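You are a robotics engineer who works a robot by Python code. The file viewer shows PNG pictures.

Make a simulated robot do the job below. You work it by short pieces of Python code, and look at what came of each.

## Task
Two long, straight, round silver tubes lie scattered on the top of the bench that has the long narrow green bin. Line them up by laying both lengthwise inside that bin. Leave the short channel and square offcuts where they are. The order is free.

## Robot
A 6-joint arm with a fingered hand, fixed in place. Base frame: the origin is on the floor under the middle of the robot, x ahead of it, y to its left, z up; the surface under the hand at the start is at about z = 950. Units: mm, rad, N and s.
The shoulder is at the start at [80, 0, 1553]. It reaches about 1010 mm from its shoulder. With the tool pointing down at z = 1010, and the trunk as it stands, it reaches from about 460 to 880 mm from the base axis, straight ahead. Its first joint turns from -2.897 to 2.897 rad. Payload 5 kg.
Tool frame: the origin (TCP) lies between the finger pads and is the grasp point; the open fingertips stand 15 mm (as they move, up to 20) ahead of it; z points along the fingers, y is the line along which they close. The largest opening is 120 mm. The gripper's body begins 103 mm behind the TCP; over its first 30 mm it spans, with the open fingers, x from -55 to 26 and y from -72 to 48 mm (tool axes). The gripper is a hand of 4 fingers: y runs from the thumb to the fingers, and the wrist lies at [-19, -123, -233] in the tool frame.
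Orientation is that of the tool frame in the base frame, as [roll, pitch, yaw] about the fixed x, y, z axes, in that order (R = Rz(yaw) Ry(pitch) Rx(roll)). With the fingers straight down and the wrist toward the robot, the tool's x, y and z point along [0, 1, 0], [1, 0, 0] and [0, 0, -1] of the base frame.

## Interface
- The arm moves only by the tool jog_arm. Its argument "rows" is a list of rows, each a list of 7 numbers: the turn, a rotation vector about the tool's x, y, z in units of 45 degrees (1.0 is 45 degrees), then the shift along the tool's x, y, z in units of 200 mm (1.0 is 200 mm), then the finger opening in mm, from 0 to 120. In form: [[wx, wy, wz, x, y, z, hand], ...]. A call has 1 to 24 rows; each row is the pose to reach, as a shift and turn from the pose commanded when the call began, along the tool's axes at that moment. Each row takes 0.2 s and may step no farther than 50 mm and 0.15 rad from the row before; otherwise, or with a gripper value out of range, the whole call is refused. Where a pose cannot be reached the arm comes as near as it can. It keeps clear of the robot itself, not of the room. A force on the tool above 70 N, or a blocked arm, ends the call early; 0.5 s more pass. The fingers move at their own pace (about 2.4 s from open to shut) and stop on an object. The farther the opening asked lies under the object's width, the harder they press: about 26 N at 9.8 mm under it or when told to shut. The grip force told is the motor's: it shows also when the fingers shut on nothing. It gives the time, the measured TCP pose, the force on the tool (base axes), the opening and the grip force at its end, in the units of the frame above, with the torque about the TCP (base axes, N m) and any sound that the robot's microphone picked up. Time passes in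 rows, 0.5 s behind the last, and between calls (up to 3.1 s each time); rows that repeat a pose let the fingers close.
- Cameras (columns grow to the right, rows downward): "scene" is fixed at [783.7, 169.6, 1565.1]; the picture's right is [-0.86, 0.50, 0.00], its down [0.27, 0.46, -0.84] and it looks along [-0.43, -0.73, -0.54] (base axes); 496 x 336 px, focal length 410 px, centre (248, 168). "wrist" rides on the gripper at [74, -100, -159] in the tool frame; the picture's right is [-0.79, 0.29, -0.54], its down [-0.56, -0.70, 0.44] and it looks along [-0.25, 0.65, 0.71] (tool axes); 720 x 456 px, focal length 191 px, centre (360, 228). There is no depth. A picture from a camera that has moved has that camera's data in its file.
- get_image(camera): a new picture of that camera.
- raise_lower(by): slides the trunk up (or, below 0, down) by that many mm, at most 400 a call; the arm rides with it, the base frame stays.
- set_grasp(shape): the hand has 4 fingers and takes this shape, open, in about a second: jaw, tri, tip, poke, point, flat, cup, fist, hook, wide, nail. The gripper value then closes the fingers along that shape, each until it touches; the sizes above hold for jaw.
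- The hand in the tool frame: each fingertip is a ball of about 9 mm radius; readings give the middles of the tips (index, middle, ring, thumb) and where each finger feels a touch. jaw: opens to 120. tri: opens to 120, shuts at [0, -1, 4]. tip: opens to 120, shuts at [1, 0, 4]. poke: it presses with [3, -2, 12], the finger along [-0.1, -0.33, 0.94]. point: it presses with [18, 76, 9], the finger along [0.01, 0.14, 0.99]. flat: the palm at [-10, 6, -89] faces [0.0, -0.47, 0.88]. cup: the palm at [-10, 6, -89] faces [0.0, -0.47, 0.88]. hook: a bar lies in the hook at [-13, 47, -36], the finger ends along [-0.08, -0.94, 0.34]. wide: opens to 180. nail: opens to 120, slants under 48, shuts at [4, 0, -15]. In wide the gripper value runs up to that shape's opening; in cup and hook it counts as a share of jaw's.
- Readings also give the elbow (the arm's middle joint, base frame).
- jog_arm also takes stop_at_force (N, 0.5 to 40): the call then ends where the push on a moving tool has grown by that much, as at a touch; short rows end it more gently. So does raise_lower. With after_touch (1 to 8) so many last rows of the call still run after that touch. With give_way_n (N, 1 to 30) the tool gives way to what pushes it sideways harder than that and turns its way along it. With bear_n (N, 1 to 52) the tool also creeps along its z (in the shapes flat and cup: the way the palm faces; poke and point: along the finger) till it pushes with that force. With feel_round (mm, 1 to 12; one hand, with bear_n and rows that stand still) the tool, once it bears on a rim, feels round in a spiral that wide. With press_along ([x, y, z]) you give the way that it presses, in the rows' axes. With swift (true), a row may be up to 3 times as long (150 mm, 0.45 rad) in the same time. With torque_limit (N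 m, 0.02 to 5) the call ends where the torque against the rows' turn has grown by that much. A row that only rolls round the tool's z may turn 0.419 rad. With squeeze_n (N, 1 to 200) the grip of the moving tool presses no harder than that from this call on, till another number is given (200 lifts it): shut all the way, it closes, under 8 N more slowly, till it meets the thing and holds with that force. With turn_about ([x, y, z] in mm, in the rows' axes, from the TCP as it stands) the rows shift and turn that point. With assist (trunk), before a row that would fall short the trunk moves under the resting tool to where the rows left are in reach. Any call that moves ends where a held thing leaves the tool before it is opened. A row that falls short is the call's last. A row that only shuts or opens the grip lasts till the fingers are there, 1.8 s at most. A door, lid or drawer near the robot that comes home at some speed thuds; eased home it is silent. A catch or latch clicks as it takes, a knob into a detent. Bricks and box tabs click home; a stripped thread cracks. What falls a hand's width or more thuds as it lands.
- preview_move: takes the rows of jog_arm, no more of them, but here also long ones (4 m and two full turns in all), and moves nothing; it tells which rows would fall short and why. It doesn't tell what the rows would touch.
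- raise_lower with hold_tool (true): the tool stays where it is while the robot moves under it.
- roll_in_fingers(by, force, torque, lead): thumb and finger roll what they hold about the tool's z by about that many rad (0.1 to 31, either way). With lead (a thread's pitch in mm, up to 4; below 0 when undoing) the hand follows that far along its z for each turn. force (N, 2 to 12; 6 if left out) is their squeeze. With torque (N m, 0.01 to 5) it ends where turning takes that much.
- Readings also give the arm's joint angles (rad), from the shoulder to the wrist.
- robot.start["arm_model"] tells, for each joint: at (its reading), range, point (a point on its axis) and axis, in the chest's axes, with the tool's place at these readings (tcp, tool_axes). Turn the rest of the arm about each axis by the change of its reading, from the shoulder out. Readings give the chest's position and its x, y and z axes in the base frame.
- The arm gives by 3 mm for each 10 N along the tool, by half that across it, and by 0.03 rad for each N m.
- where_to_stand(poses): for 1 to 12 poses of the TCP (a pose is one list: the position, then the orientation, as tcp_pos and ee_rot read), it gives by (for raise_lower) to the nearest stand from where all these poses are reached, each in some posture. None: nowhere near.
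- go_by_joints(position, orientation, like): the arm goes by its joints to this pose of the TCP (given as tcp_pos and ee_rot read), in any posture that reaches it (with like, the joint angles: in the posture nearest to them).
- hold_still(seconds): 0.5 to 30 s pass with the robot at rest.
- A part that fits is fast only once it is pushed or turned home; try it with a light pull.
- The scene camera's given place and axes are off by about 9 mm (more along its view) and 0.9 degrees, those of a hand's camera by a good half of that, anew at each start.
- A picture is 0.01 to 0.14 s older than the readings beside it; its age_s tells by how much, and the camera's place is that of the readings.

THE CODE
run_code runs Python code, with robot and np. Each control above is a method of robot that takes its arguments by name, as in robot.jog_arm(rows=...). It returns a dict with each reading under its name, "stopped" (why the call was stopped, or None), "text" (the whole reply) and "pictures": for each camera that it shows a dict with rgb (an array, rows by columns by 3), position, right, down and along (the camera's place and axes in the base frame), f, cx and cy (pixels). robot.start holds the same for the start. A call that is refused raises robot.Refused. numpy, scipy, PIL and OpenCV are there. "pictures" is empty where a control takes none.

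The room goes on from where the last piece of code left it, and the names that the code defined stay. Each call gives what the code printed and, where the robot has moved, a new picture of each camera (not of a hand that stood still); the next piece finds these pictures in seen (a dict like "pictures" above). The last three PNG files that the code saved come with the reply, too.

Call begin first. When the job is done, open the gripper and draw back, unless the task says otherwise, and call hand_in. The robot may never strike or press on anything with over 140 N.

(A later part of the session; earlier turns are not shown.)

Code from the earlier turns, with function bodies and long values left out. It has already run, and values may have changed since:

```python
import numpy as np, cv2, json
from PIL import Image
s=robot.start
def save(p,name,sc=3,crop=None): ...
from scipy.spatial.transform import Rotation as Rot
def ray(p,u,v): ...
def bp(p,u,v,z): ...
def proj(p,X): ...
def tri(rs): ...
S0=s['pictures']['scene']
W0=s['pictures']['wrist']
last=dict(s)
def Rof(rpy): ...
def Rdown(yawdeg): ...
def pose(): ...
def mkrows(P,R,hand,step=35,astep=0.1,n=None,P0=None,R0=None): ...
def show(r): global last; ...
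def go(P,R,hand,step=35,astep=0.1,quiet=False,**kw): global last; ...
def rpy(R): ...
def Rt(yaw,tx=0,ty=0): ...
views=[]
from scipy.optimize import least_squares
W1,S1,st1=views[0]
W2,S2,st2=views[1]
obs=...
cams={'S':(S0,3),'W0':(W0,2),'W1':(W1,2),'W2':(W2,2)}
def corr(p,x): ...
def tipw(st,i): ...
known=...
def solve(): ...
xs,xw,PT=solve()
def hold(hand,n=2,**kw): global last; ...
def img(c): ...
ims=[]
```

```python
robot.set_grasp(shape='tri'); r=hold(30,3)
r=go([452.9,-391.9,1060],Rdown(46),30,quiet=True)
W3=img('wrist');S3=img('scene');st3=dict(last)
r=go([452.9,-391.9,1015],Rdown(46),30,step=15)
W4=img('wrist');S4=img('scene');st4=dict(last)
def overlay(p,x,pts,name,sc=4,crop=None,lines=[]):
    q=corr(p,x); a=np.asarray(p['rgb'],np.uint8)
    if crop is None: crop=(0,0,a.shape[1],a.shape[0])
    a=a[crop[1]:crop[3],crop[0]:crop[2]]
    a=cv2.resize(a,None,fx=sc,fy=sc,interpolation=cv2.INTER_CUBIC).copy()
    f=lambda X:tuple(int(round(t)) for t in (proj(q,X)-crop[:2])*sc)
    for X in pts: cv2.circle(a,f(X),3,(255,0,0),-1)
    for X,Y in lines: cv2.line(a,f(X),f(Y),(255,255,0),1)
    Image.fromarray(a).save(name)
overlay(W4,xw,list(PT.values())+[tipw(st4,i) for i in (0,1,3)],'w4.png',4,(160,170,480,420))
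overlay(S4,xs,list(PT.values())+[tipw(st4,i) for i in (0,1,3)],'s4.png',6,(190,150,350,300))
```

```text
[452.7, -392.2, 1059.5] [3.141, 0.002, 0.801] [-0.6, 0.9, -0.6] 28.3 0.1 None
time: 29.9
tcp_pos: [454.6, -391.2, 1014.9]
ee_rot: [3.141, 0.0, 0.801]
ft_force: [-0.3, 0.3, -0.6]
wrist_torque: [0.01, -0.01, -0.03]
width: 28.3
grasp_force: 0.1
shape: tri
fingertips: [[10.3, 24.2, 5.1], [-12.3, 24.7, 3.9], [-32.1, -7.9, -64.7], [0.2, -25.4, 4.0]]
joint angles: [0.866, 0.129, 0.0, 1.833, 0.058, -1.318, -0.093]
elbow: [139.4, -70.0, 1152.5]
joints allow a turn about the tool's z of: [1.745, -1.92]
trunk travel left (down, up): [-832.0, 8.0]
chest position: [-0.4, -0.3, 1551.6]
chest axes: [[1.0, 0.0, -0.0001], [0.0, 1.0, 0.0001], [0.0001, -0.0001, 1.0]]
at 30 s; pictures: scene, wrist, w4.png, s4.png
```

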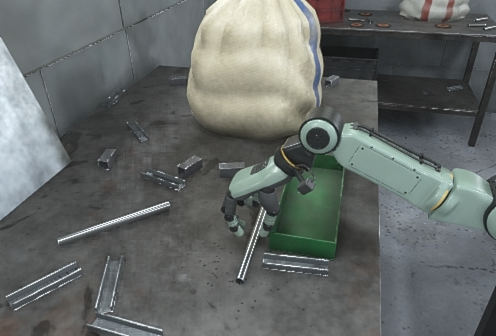

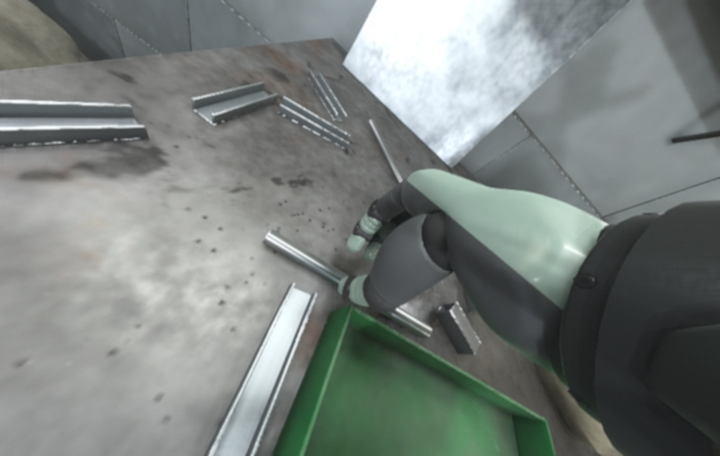

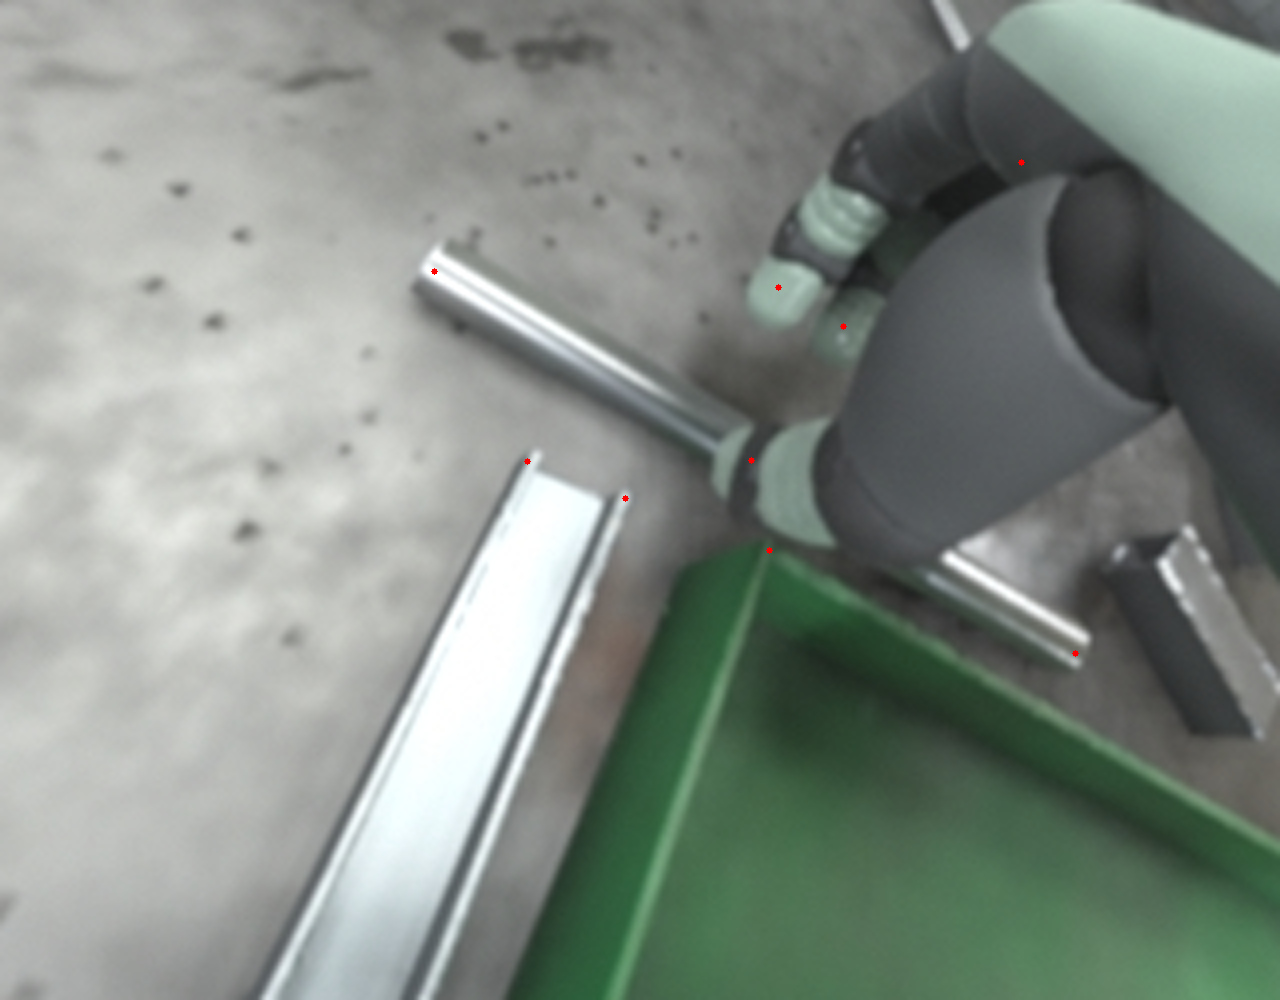

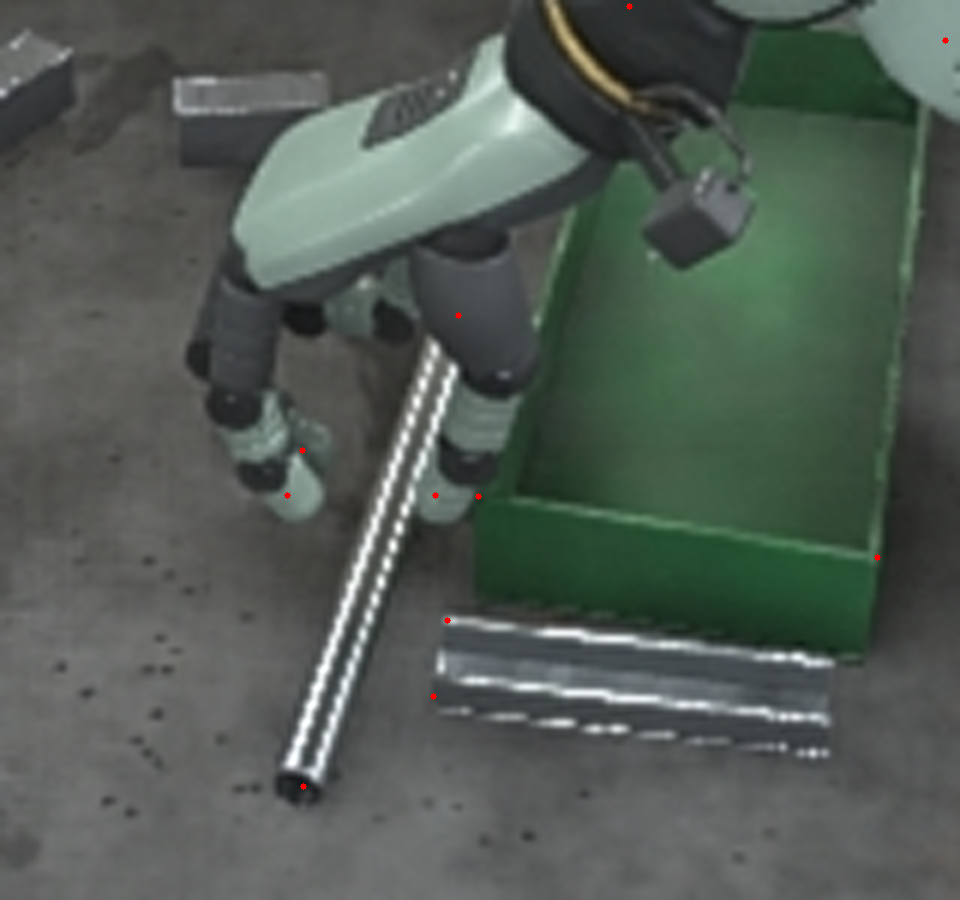

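```python
cams['W4']=(W4,1);cams['S4']=(S4,1)
w4=lambda u,v:('W4',160+u/4,170+v/4)
s4=lambda u,v:(190+u/6,150+v/6)
obs['A_near']=[o for o in obs['A_near'] if o[0]!='S']+[w4(429,267),('S4',)+s4(300,786)]
obs['A_far'].append(w4(1083,651)); obs['bin_nl'].append(w4(770,550)); obs['ch1'].append(w4(627,494))
del obs['ch3']
obs['ch4']=[w4(537,454),('W2',515,575),('S4',)+s4(440,672)]
known+=[('S4',tipw(st4,0))+s4(297,494),('S4',tipw(st4,1))+s4(306,444),('S4',tipw(st4,3))+s4(443,496),('W4',tipw(st4,0))+w4(779,295)[1:],('W4',tipw(st4,1))+w4(845,332)[1:]]
xs,xw,PT=solve()
for k,v in PT.items(): print(k,v)
uB=PT['bin_nl']-PT['bin_fl']+PT['bin_nr']-PT['bin_fr'];uB[2]=0;uB/=np.linalg.norm(uB);nB=np.array([uB[1],-uB[0],0])
un=lambda X:np.array([(X-PT['bin_nl'])@uB,(X-PT['bin_nl'])@nB,X[2]])
print(np.degrees(np.arctan2(uB[1],uB[0])))
for k,v in PT.items(): print(k,un(v))
print('tcp',un(pose()[0]))
```

```text
scene [ 0.5 -0.1  0.8] [-2.7 -2.9 -2. ] wrist [ 0.  -0.2  0.3] [ 4.8  4.3 -3. ] rms 0.6777922729163719
[-1.   0.4 -0.1  0.3 -0.6 -2.4  0.6  0.1  0.6 -0.1  0.1 -0.6 -0.2 -0.2
  1.4 -0.  -0.8  0.3 -0.1  0.3 -0.5 -0.5  0.6 -0.3  0.4  0.6 -0.1 -0.2
 -0.3  0.   0.2  0.   0.2  0.8 -1.6 -0.7  0.6  0.1 -0.  -0.3 -0.6  0.2
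 -0.4 -1.1  0.2  0.7  1.9  0.4  0.5 -0.  -0.9 -0.1  1.2 -0.5  0.2  0.3
 -1.3  1.3  0.3  0.   0.1 -0.3 -0.1  0.2 -0.1  0.1  0.1 -0.1 -0.  -0.2
  0.2 -0.5 -0.2  0.4 -0.2  0.1  0.2 -0.1  0.3  0.8 -0.4 -0.7 -0.4 -0.
  0.5  0.3  0.2 -0.7  0.7  0.1 -0.9  0.5  0.3 -0.2  2.4  1.5 -0.8  0.
  0.   0.8 -0.5 -0.3 -0.1 -1.1 -0.3 -0.6]
A_near [ 518.8 -325.7  959.5]
A_far [ 338.  -512.6  961.7]
B_l [ 804.4 -624.7  964.2]
B_r [ 545.5 -634.4  957.2]
bin_nl [ 416.  -379.3  997.1]
bin_nr [ 318.2 -282.9  996.3]
bin_fr [  59.2 -533.7  994.4]
bin_fl [ 164.9 -633.2  995. ]
sheetc [1073.7 -650.   949.6]
sheett [  821.6 -1106.   1468.3]
ch1 [ 441.8 -360.   966.2]
wall1 [1104.  -682.1 1182.6]
ch4 [ 458.3 -339.   967.5]
44.705661278190995
A_near [110.8  34.2 959.5]
A_far [-149.2   39.9  961.7]
B_l [103.5 447.7 964.2]
B_r [-87.5 272.4 957.2]
bin_nl [  0.    0.  997.1]
bin_nr [  -1.7 -137.3  996.3]
bin_fr [-362.2 -141.2  994.4]
bin_fl [-357.1    3.9  995. ]
sheetc [277.  655.1 949.6]
sheett [-223.   801.9 1468.3]
ch1 [ 31.9   4.5 966.2]
wall1 [ 276.   699.2 1182.6]
ch4 [ 58.4   1.2 967.5]
tcp [  19.1   35.6 1014.9]
at 30 s; pictures: none, as the robot has not moved
```

```python
def UN(u,n,z):
    X=PT['bin_nl']+u*uB+n*nB; X=X.copy(); X[2]=z; return X
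r=go(UN(18,38,980),Rdown(46),30,step=8,stop_at_force=3)
print(un(pose()[0]))
def shots(wc=(220,190,460,380),sc=(190,150,350,300)):
    global Wl,Sl
    Wl=img('wrist');Sl=img('scene')
    save(Wl,'w.png',5,wc);save(Sl,'s.png',6,sc)
shots()
```

```text
time: 31.6
tcp_pos: [453.8, -393.9, 980.3]
ee_rot: [3.141, 0.001, 0.81]
ft_force: [0.1, 0.3, -0.2]
wrist_torque: [0.0, 0.02, 0.02]
width: 28.3
grasp_force: 0.1
shape: tri
fingertips: [[10.3, 24.2, 5.1], [-12.3, 24.7, 3.9], [-32.1, -7.9, -64.7], [0.2, -25.4, 4.0]]
joint angles: [0.871, 0.115, 0.0, 1.745, 0.068, -1.22, -0.112]
elbow: [130.6, -63.6, 1154.1]
joints allow a turn about the tool's z of: [2.094, -2.967]
trunk travel left (down, up): [-832.0, 8.0]
chest position: [-0.5, -0.3, 1551.6]
chest axes: [[1.0, 0.0, 0.0], [0.0, 1.0, 0.0001], [0.0, -0.0001, 1.0]]
[ 16.6  37.  980.3]
at 32 s; pictures: scene, wrist, w.png, s.png
```

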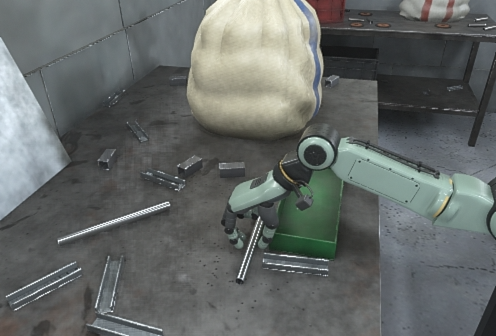

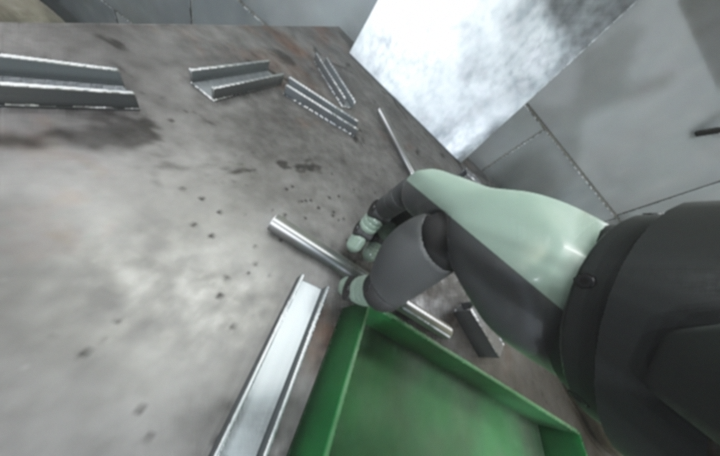

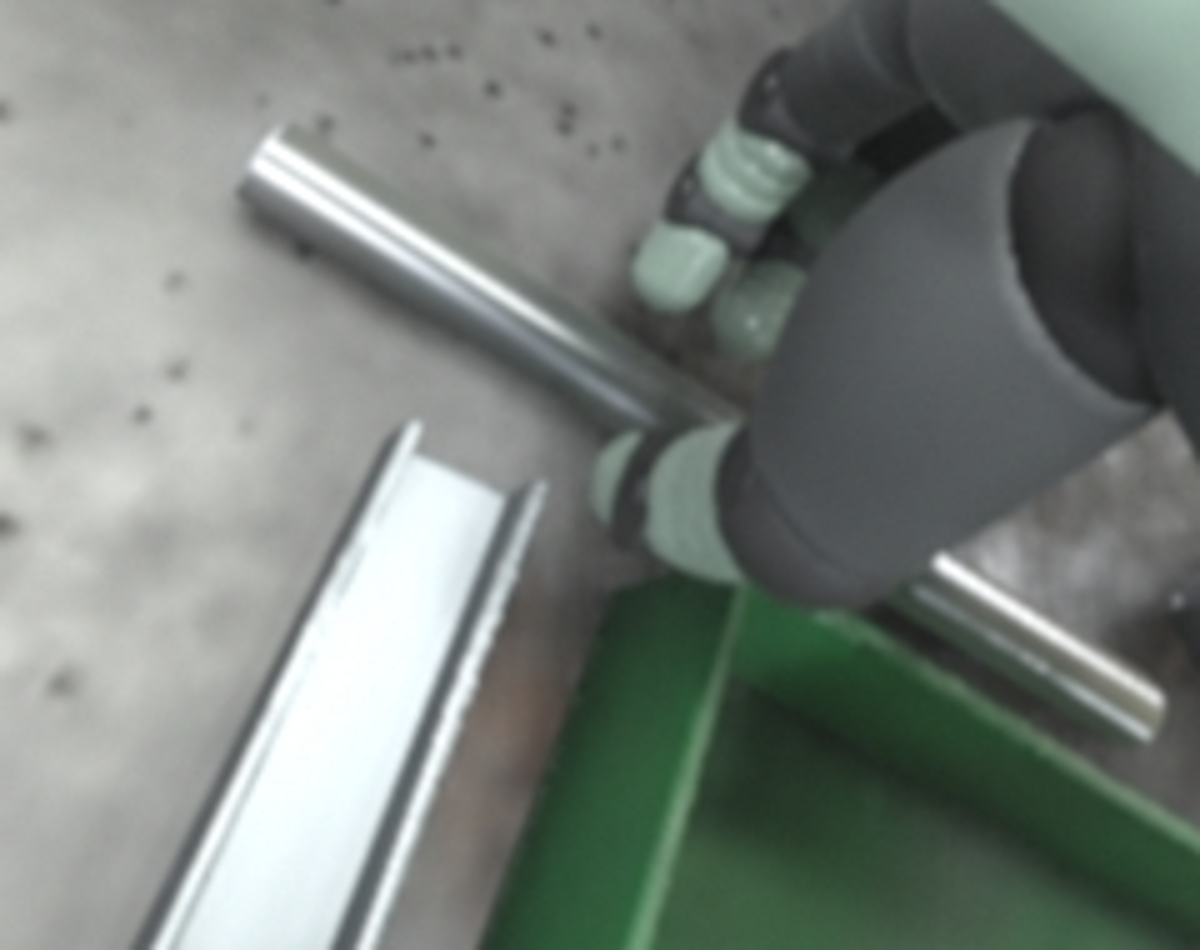

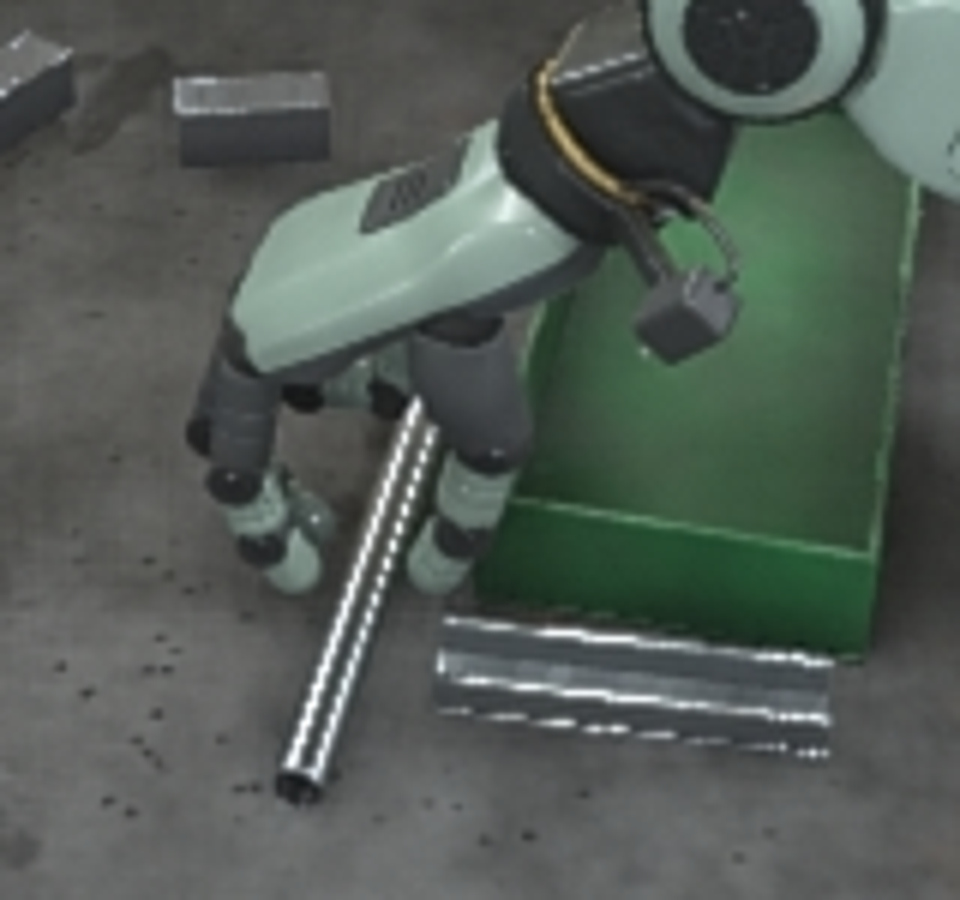

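```python
r=go(UN(19,38.5,958),Rdown(46),30,step=3,stop_at_force=2.5)
print(un(pose()[0]))
shots()
```

```text
time: 33.5
tcp_pos: [456.4, -393.1, 965.4]
ee_rot: [-3.139, 0.002, 0.8]
ft_force: [1.0, 0.1, 0.9]
wrist_torque: [0.0, -0.01, 0.01]
width: 28.2
grasp_force: 0.0
shape: tri
fingertips: [[10.3, 24.2, 5.1], [-12.3, 24.7, 3.9], [-32.1, -7.9, -64.7], [0.2, -25.4, 4.0]]
touch: [-, -, -, [4.9, -29.4, 16.1]]
joint angles: [0.864, 0.113, 0.0, 1.707, 0.059, -1.178, -0.099]
elbow: [133.4, -64.5, 1155.1]
joints allow a turn about the tool's z of: [2.967, -2.443]
trunk travel left (down, up): [-832.0, 8.0]
chest position: [-0.5, -0.2, 1551.6]
chest axes: [[1.0, 0.0, 0.0], [0.0, 1.0, 0.0001], [0.0, -0.0001, 1.0]]
stopped in row 7: the force on the tool changed by as much as was asked; the commanded pose now lies on the row's line, as far along as the tool got
STOPPED stopped in row 7: the force on the tool changed by as much as was asked; the commanded pose now lies on the row's line, as far along as the tool got
[ 19.   38.3 965.4]
at 34 s; pictures: scene, wrist, w.png, s.png
```

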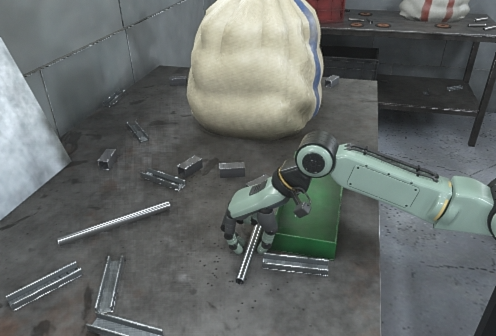

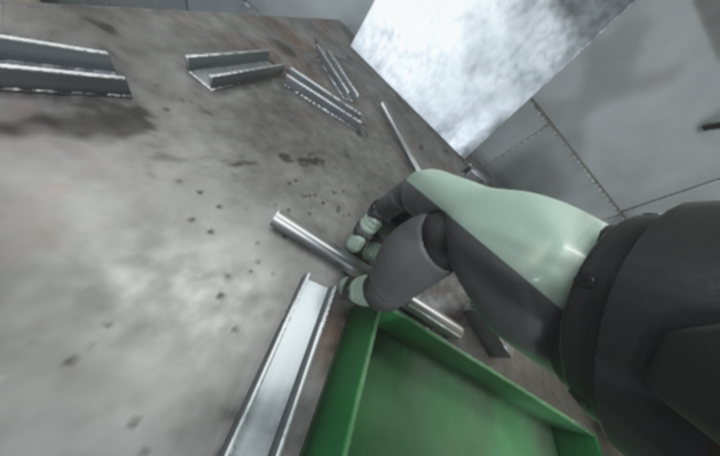

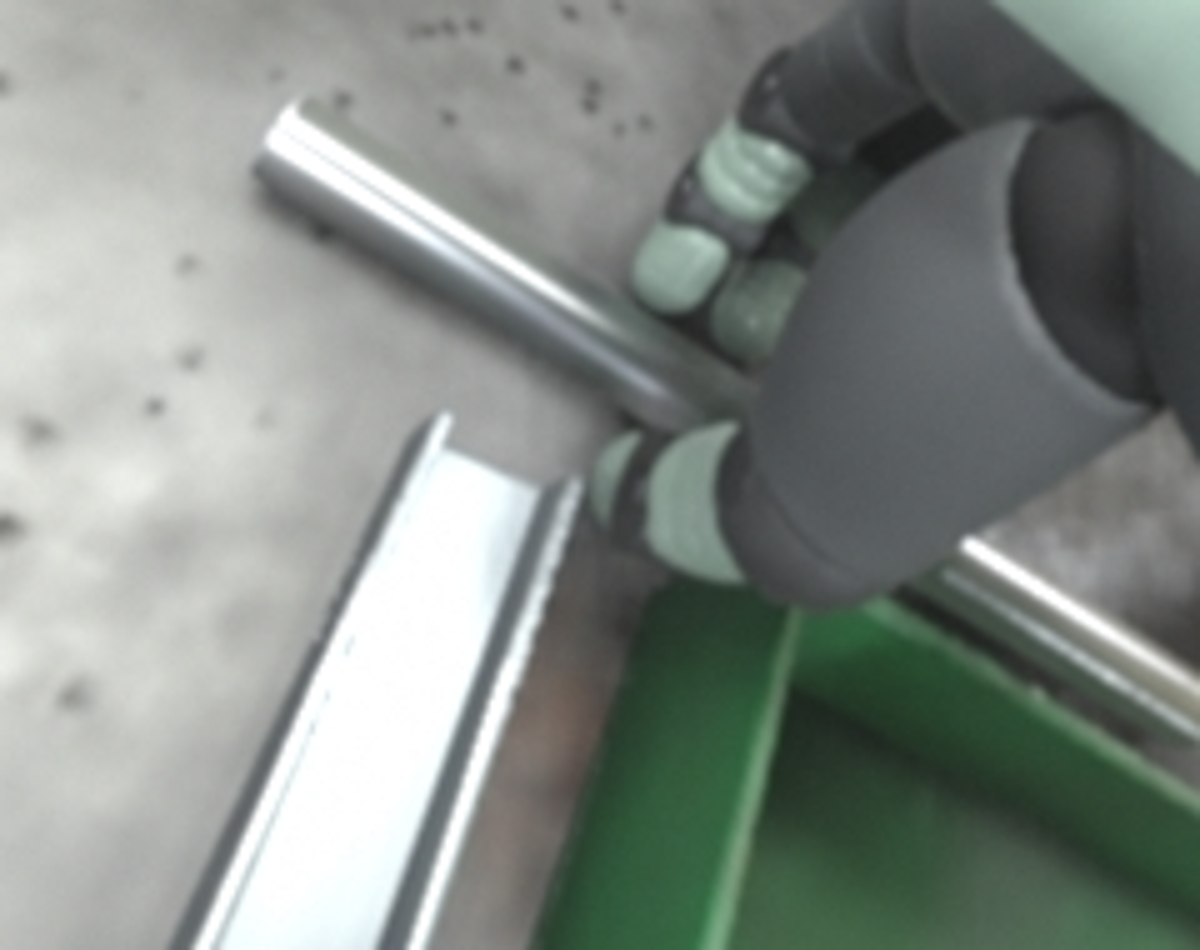

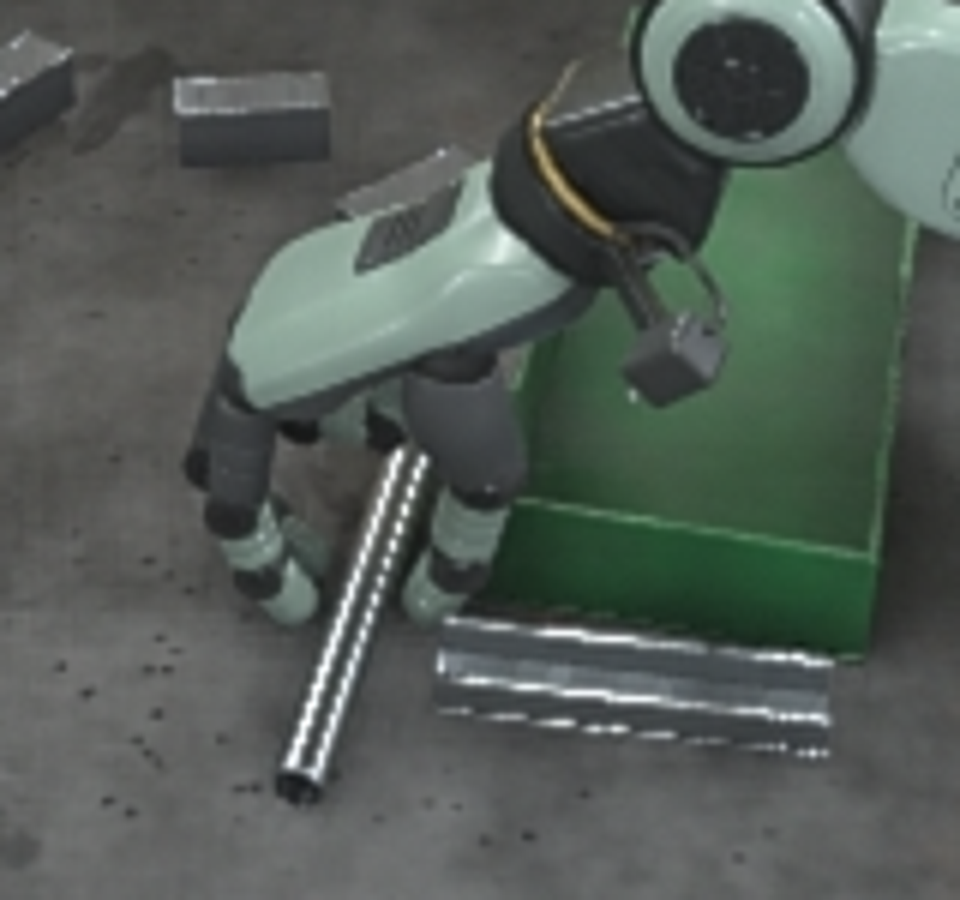

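```python
r=robot.jog_arm(rows=[[0,0,0,0,0,0,22],[0,0,0,0,0,0,0],[0,0,0,0,0,0,0],[0,0,0,0,0,0,0]],squeeze_n=18);show(r)
shots()
```

```text
time: 34.9
tcp_pos: [456.6, -393.3, 965.7]
ee_rot: [-3.14, 0.002, 0.8]
ft_force: [0.8, -0.2, 1.2]
mean force: [0.02, 0.04, 0.79]
wrist_torque: [-0.02, 0.02, -0.01]
width: 19.9
grasp_force: 17.8
shape: tri
fingertips: [[10.3, 17.8, 3.9], [-10.6, 17.4, 4.3], [-32.9, -7.2, -75.6], [0.8, -14.9, 2.1]]
touch: [[10.9, 11.9, 3.5], [-11.7, 11.1, 2.6], -, [1.2, -6.9, 3.5]]
joint angles: [0.864, 0.112, 0.0, 1.707, 0.059, -1.176, -0.099]
elbow: [133.4, -64.5, 1155.1]
joints allow a turn about the tool's z of: [2.967, -2.443]
trunk travel left (down, up): [-832.0, 8.0]
chest position: [-0.5, -0.2, 1551.6]
chest axes: [[1.0, 0.0, 0.0], [0.0, 1.0, 0.0001], [0.0, -0.0001, 1.0]]
at 35 s; pictures: scene, wrist, w.png, s.png
```

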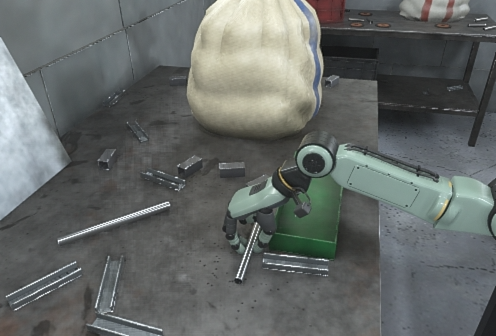

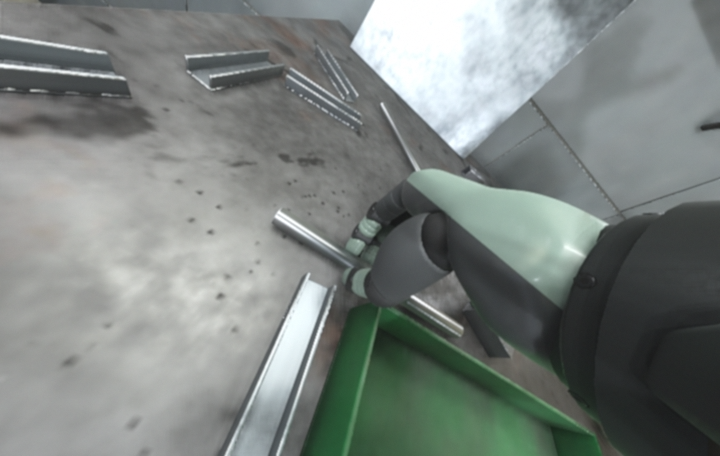

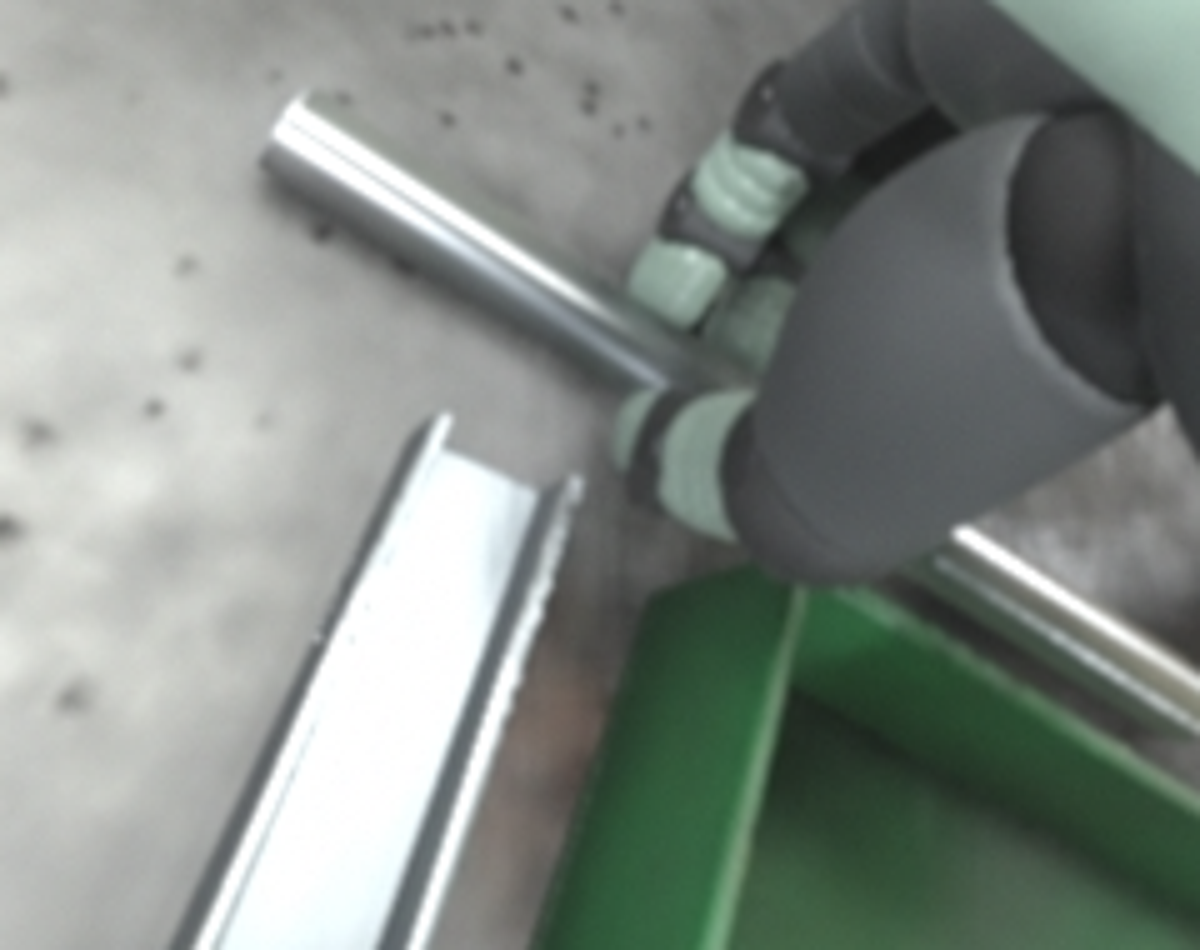

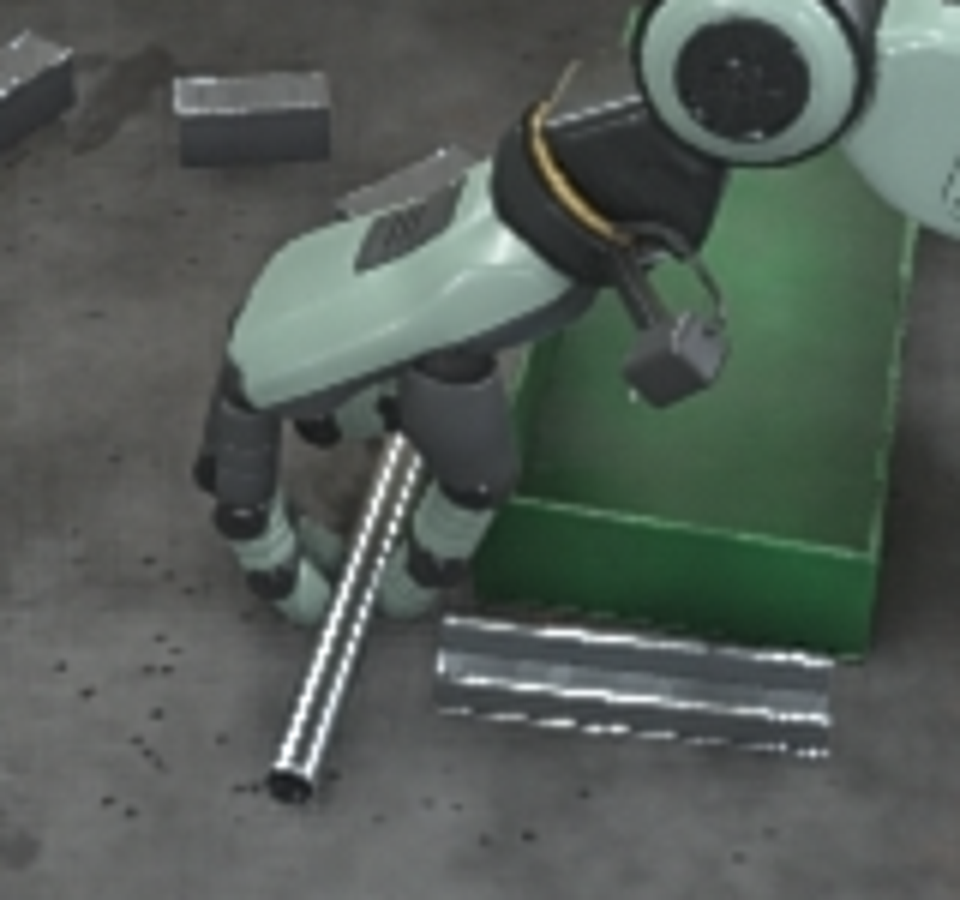

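```python
r=go(UN(19,41,990),Rdown(46),0,step=5)
r=robot.hold_still(seconds=1);show(r)
shots()
```

```text
time: 36.2
tcp_pos: [457.1, -395.8, 991.1]
ee_rot: [-3.14, 0.0, 0.8]
ft_force: [-0.1, -0.9, -1.3]
wrist_torque: [0.06, -0.02, -0.01]
width: 20.0
grasp_force: 17.9
shape: tri
fingertips: [[10.3, 17.8, 3.9], [-11.0, 17.6, 4.5], [-32.6, -4.6, -77.2], [0.8, -14.9, 2.1]]
touch: [[10.7, 12.0, 3.5], [-11.0, 10.6, 5.2], -, [0.8, -6.7, 3.5]]
joint angles: [0.866, 0.127, 0.0, 1.759, 0.061, -1.244, -0.098]
elbow: [138.3, -68.2, 1154.0]
joints allow a turn about the tool's z of: [1.92, -2.967]
trunk travel left (down, up): [-832.0, 8.0]
chest position: [-0.4, -0.6, 1551.6]
chest axes: [[1.0, 0.0, -0.0002], [0.0, 1.0, 0.0003], [0.0002, -0.0003, 1.0]]
time: 37.2
tcp_pos: [456.9, -395.7, 991.1]
ee_rot: [-3.14, 0.002, 0.8]
ft_force: [0.3, -1.0, 0.1]
mean force: [-0.22, -0.08, -1.29]
wrist_torque: [0.02, 0.0, -0.03]
width: 19.4
grasp_force: 17.8
shape: tri
fingertips: [[10.3, 17.8, 3.9], [-10.5, 16.6, 3.6], [-32.6, -4.6, -77.2], [-0.2, -14.9, 2.4]]
touch: [[10.4, 10.5, 4.3], [-10.8, 10.7, 6.4], -, [0.9, -7.6, 3.0]]
joint angles: [0.866, 0.127, 0.0, 1.759, 0.059, -1.244, -0.096]
elbow: [138.3, -68.2, 1154.0]
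trunk travel left (down, up): [-832.0, 8.0]
chest position: [-0.4, -0.4, 1551.6]
chest axes: [[1.0, 0.0, -0.0001], [0.0, 1.0, 0.0002], [0.0001, -0.0002, 1.0]]
at 37 s; pictures: scene, wrist, w.png, s.png
```

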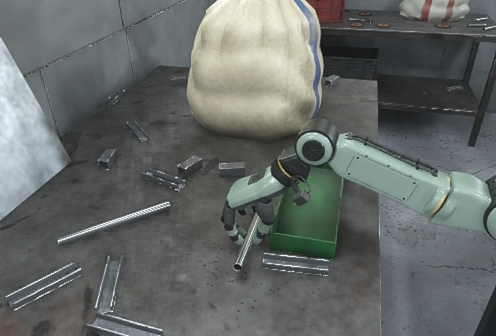

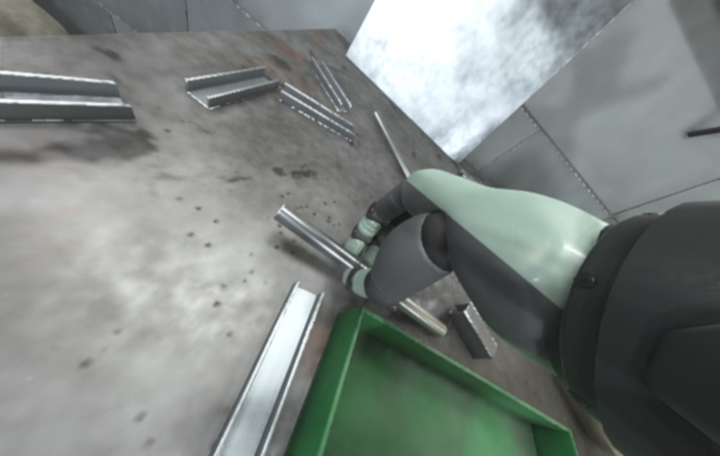

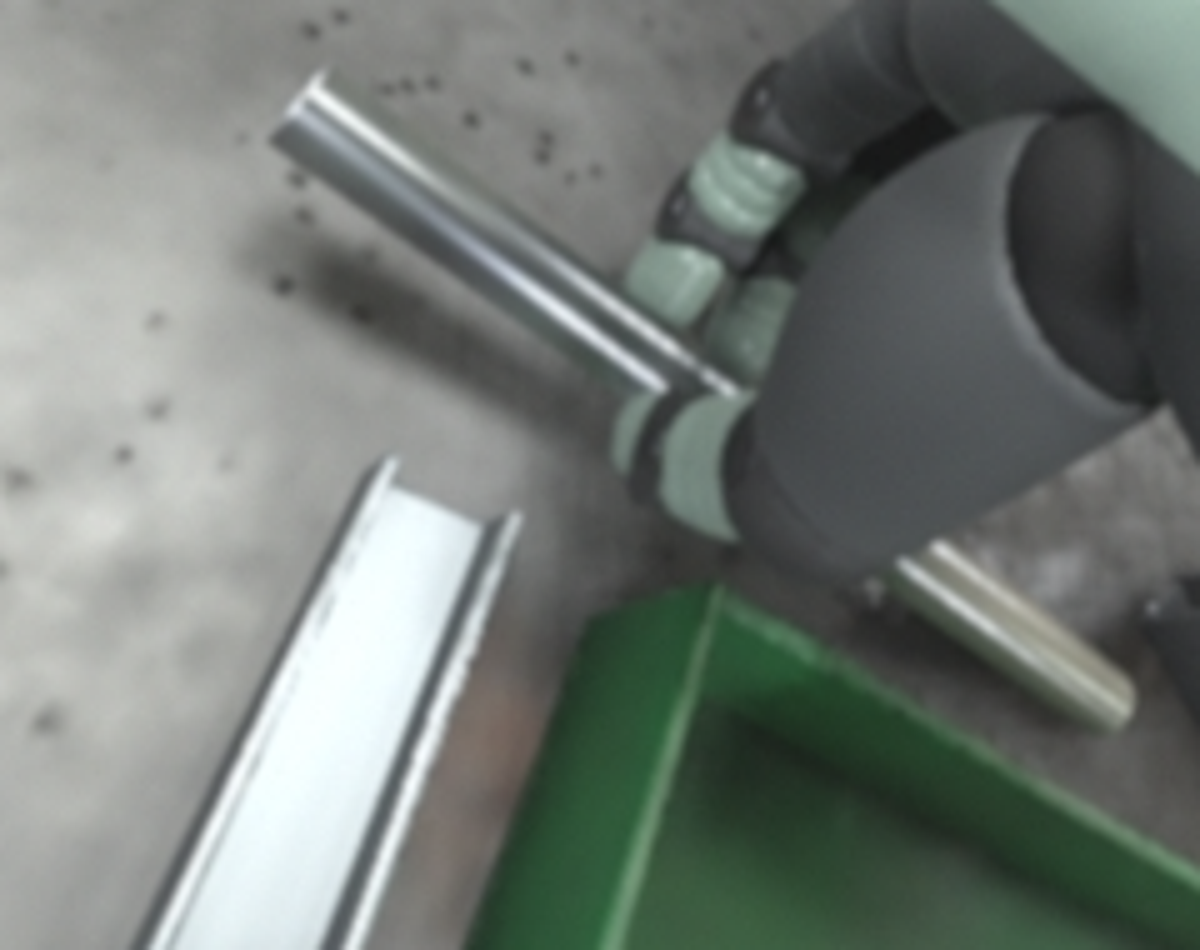

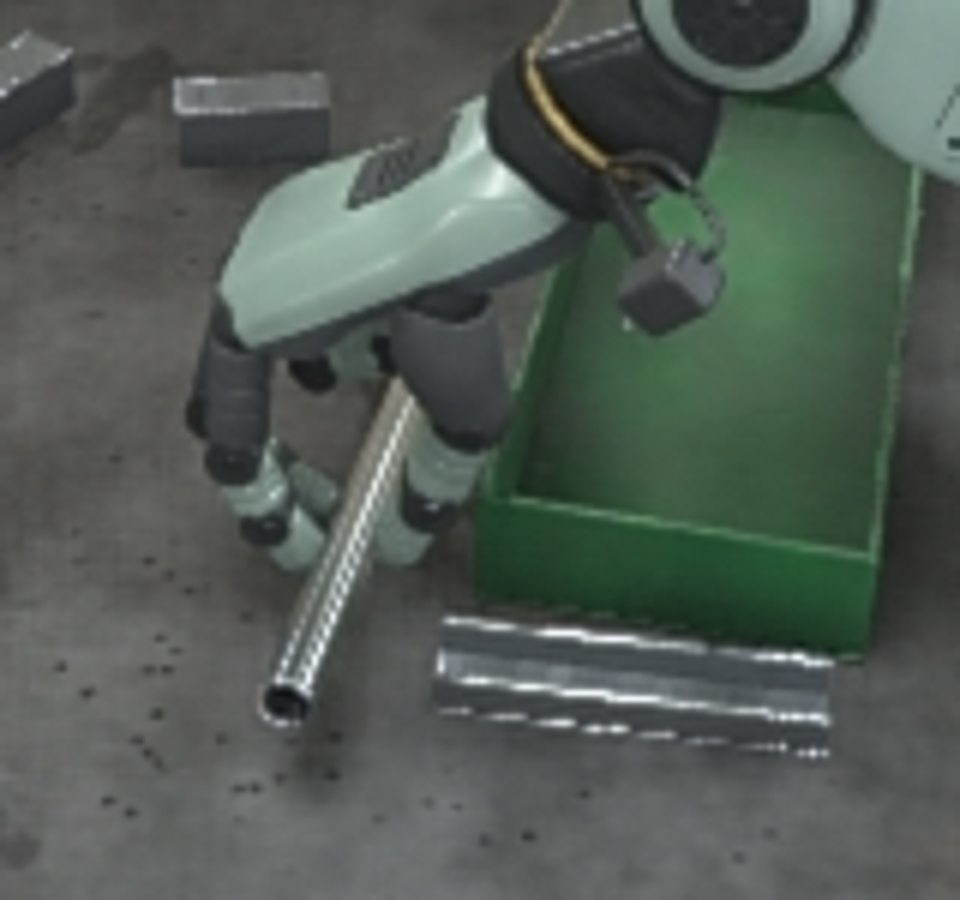

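```python
Wc=corr(Wl,xw);Sc=corr(Sl,xs)
N,e=tri([ray(Wc,220+300/5,190+107/5),ray(Sc,190+286/6,150+702/6)]);print(un(N),e)
o,d=ray(Wc,220+1124/5,190+706/5)
ts=np.linspace(200,500,601);F=[o+t*d for t in ts];i=np.argmin([abs(np.linalg.norm(f-N)-260) for f in F]);print(un(F[i]))
S0c=corr(S0,xs)
for uv in [(755,590),(738,583),(818,563),(660,533),(735,527),(553,535),(540,570),(370,790),(322,790),(245,822),(228,805)]:
    X=bp(S0c,uv[0]/3,uv[1]/3,950);print(uv,X,un(X))
r=robot.hold_still(seconds=2);show(r);shots()
```

```text
[107.8  39.5 992.4] [0.5, 0.5]
[-150.4   45.1  962.8]
(755, 590) [ 349.5 -564.3  950. ] [-177.5   84.7  950. ]
(738, 583) [ 356.7 -580.8  950. ] [-183.9  101.5  950. ]
(818, 563) [ 281.3 -569.8  950. ] [-229.8   40.7  950. ]
(660, 533) [ 377.8 -686.1  950. ] [-243.   191.2  950. ]
(735, 527) [ 314.2 -658.6  950. ] [-268.9  126.9  950. ]
(553, 535) [ 462.9 -734.8  950. ] [-216.7  285.7  950. ]
(540, 570) [ 494.9 -688.9  950. ] [-161.7  275.6  950. ]
(370, 790) [ 699.8 -502.3  950. ] [115.2 287.1 950. ]
(322, 790) [ 728.5 -519.7  950. ] [123.3 319.7 950. ]
(245, 822) [ 781.  -516.8  950. ] [162.7 354.5 950. ]
(228, 805) [ 787.7 -539.2  950. ] [151.7 375.2 950. ]
time: 39.2
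tcp_pos: [456.9, -395.6, 991.0]
ee_rot: [-3.14, 0.002, 0.8]
ft_force: [-0.2, 0.4, -1.4]
mean force: [0.09, 0.18, -1.05]
wrist_torque: [0.01, -0.02, -0.02]
width: 19.2
grasp_force: 18.2
shape: tri
fingertips: [[10.3, 17.8, 3.9], [-11.7, 16.9, 3.0], [-32.6, -4.6, -77.2], [-0.2, -14.9, 2.4]]
touch: [[11.4, 11.1, 4.2], [-10.5, 11.0, 5.8], -, [1.1, -8.4, 3.3]]
joint angles: [0.866, 0.127, 0.0, 1.759, 0.059, -1.244, -0.096]
elbow: [138.3, -68.2, 1154.0]
trunk travel left (down, up): [-832.0, 8.0]
chest position: [-0.4, -0.4, 1551.6]
chest axes: [[1.0, 0.0, -0.0001], [0.0, 1.0, 0.0002], [0.0001, -0.0002, 1.0]]
at 39 s; pictures: scene, wrist, w.png, s.png
```

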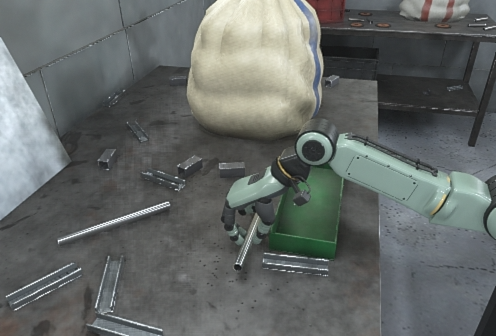

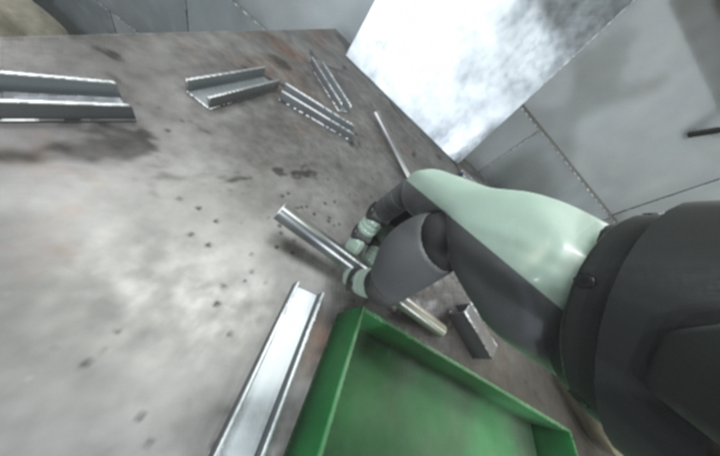

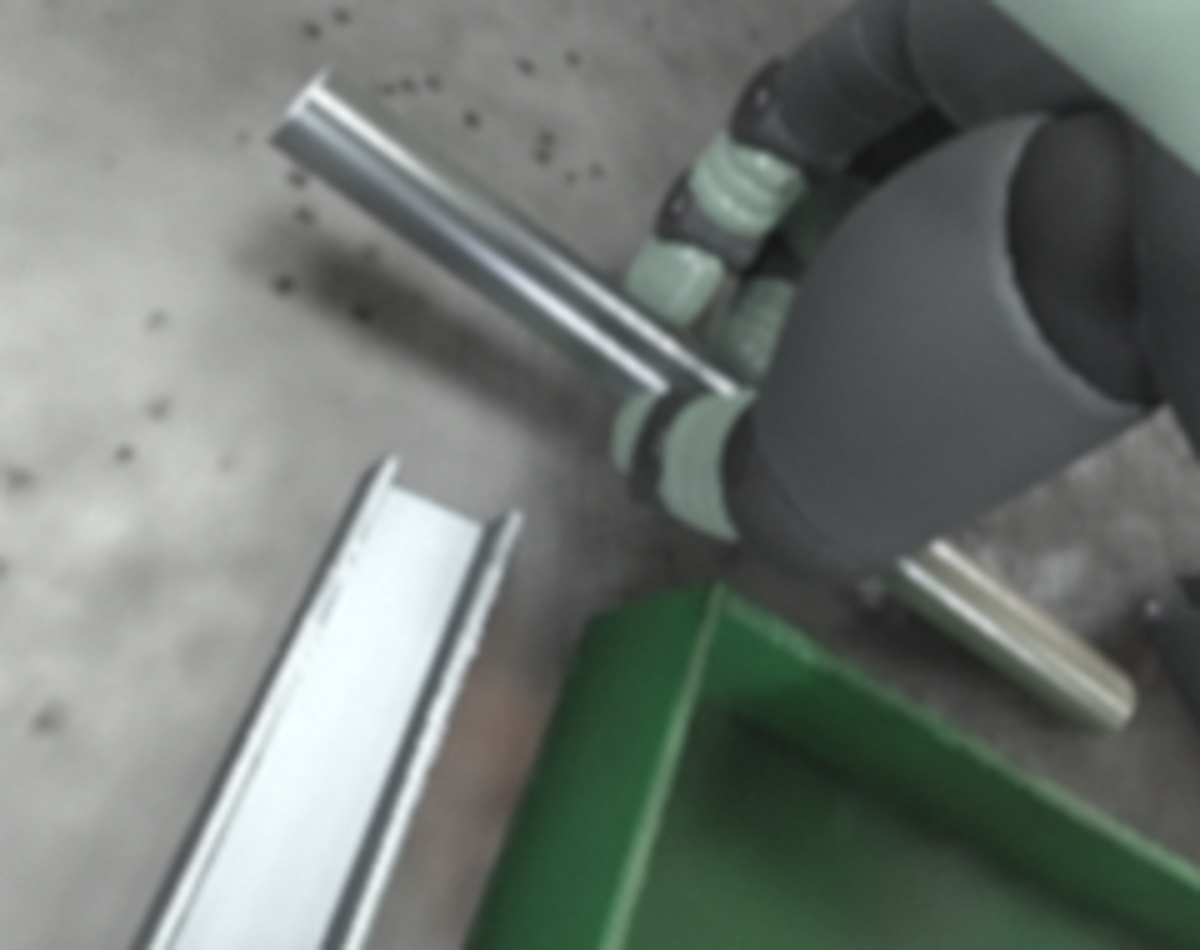

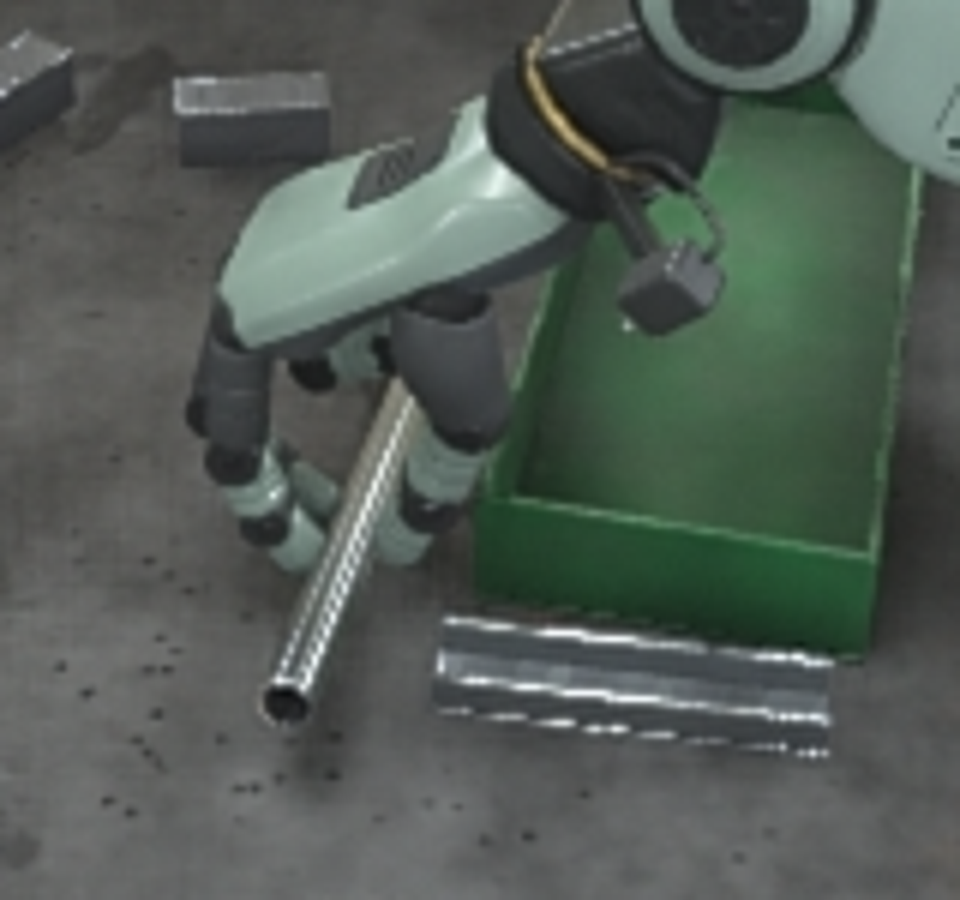

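```python
r=go(UN(64,72,985),Rdown(46),0,step=6,quiet=True)
r=go(UN(64,72,962),Rdown(46),0,step=3,stop_at_force=3)
print(un(pose()[0]))
shots()
```

```text
[512.4, -385.4, 983.4] [3.14, -0.001, 0.807] [0.9, -0.7, -1.6] 18.3 18.1 None
time: 43.0
tcp_pos: [513.4, -386.0, 978.6]
ee_rot: [3.138, -0.006, 0.808]
ft_force: [0.1, -0.4, 1.0]
wrist_torque: [0.01, -0.04, -0.02]
width: 9.7
grasp_force: 4.6
shape: tri
fingertips: [[10.7, 10.0, 4.6], [-10.5, 17.2, 4.5], [-33.6, -8.8, -64.6], [0.2, -17.5, 4.2]]
touch: [[11.1, 3.8, 11.2], -, -, -]
joint angles: [0.763, 0.194, 0.0, 1.637, 0.005, -1.182, 0.002]
elbow: [162.4, -82.5, 1161.6]
joints allow a turn about the tool's z of: [2.443, -2.094]
trunk travel left (down, up): [-832.0, 8.0]
chest position: [-0.5, -0.4, 1551.6]
chest axes: [[1.0, 0.0, 0.0], [0.0, 1.0, 0.0002], [0.0, -0.0002, 1.0]]
stopped in row 4: the force on the tool changed by as much as was asked; the commanded pose now lies on the row's line, as far along as the tool got
STOPPED stopped in row 4: the force on the tool changed by as much as was asked; the commanded pose now lies on the row's line, as far along as the tool got
[ 64.5  73.3 978.6]
at 43 s; pictures: scene, wrist, w.png, s.png
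```

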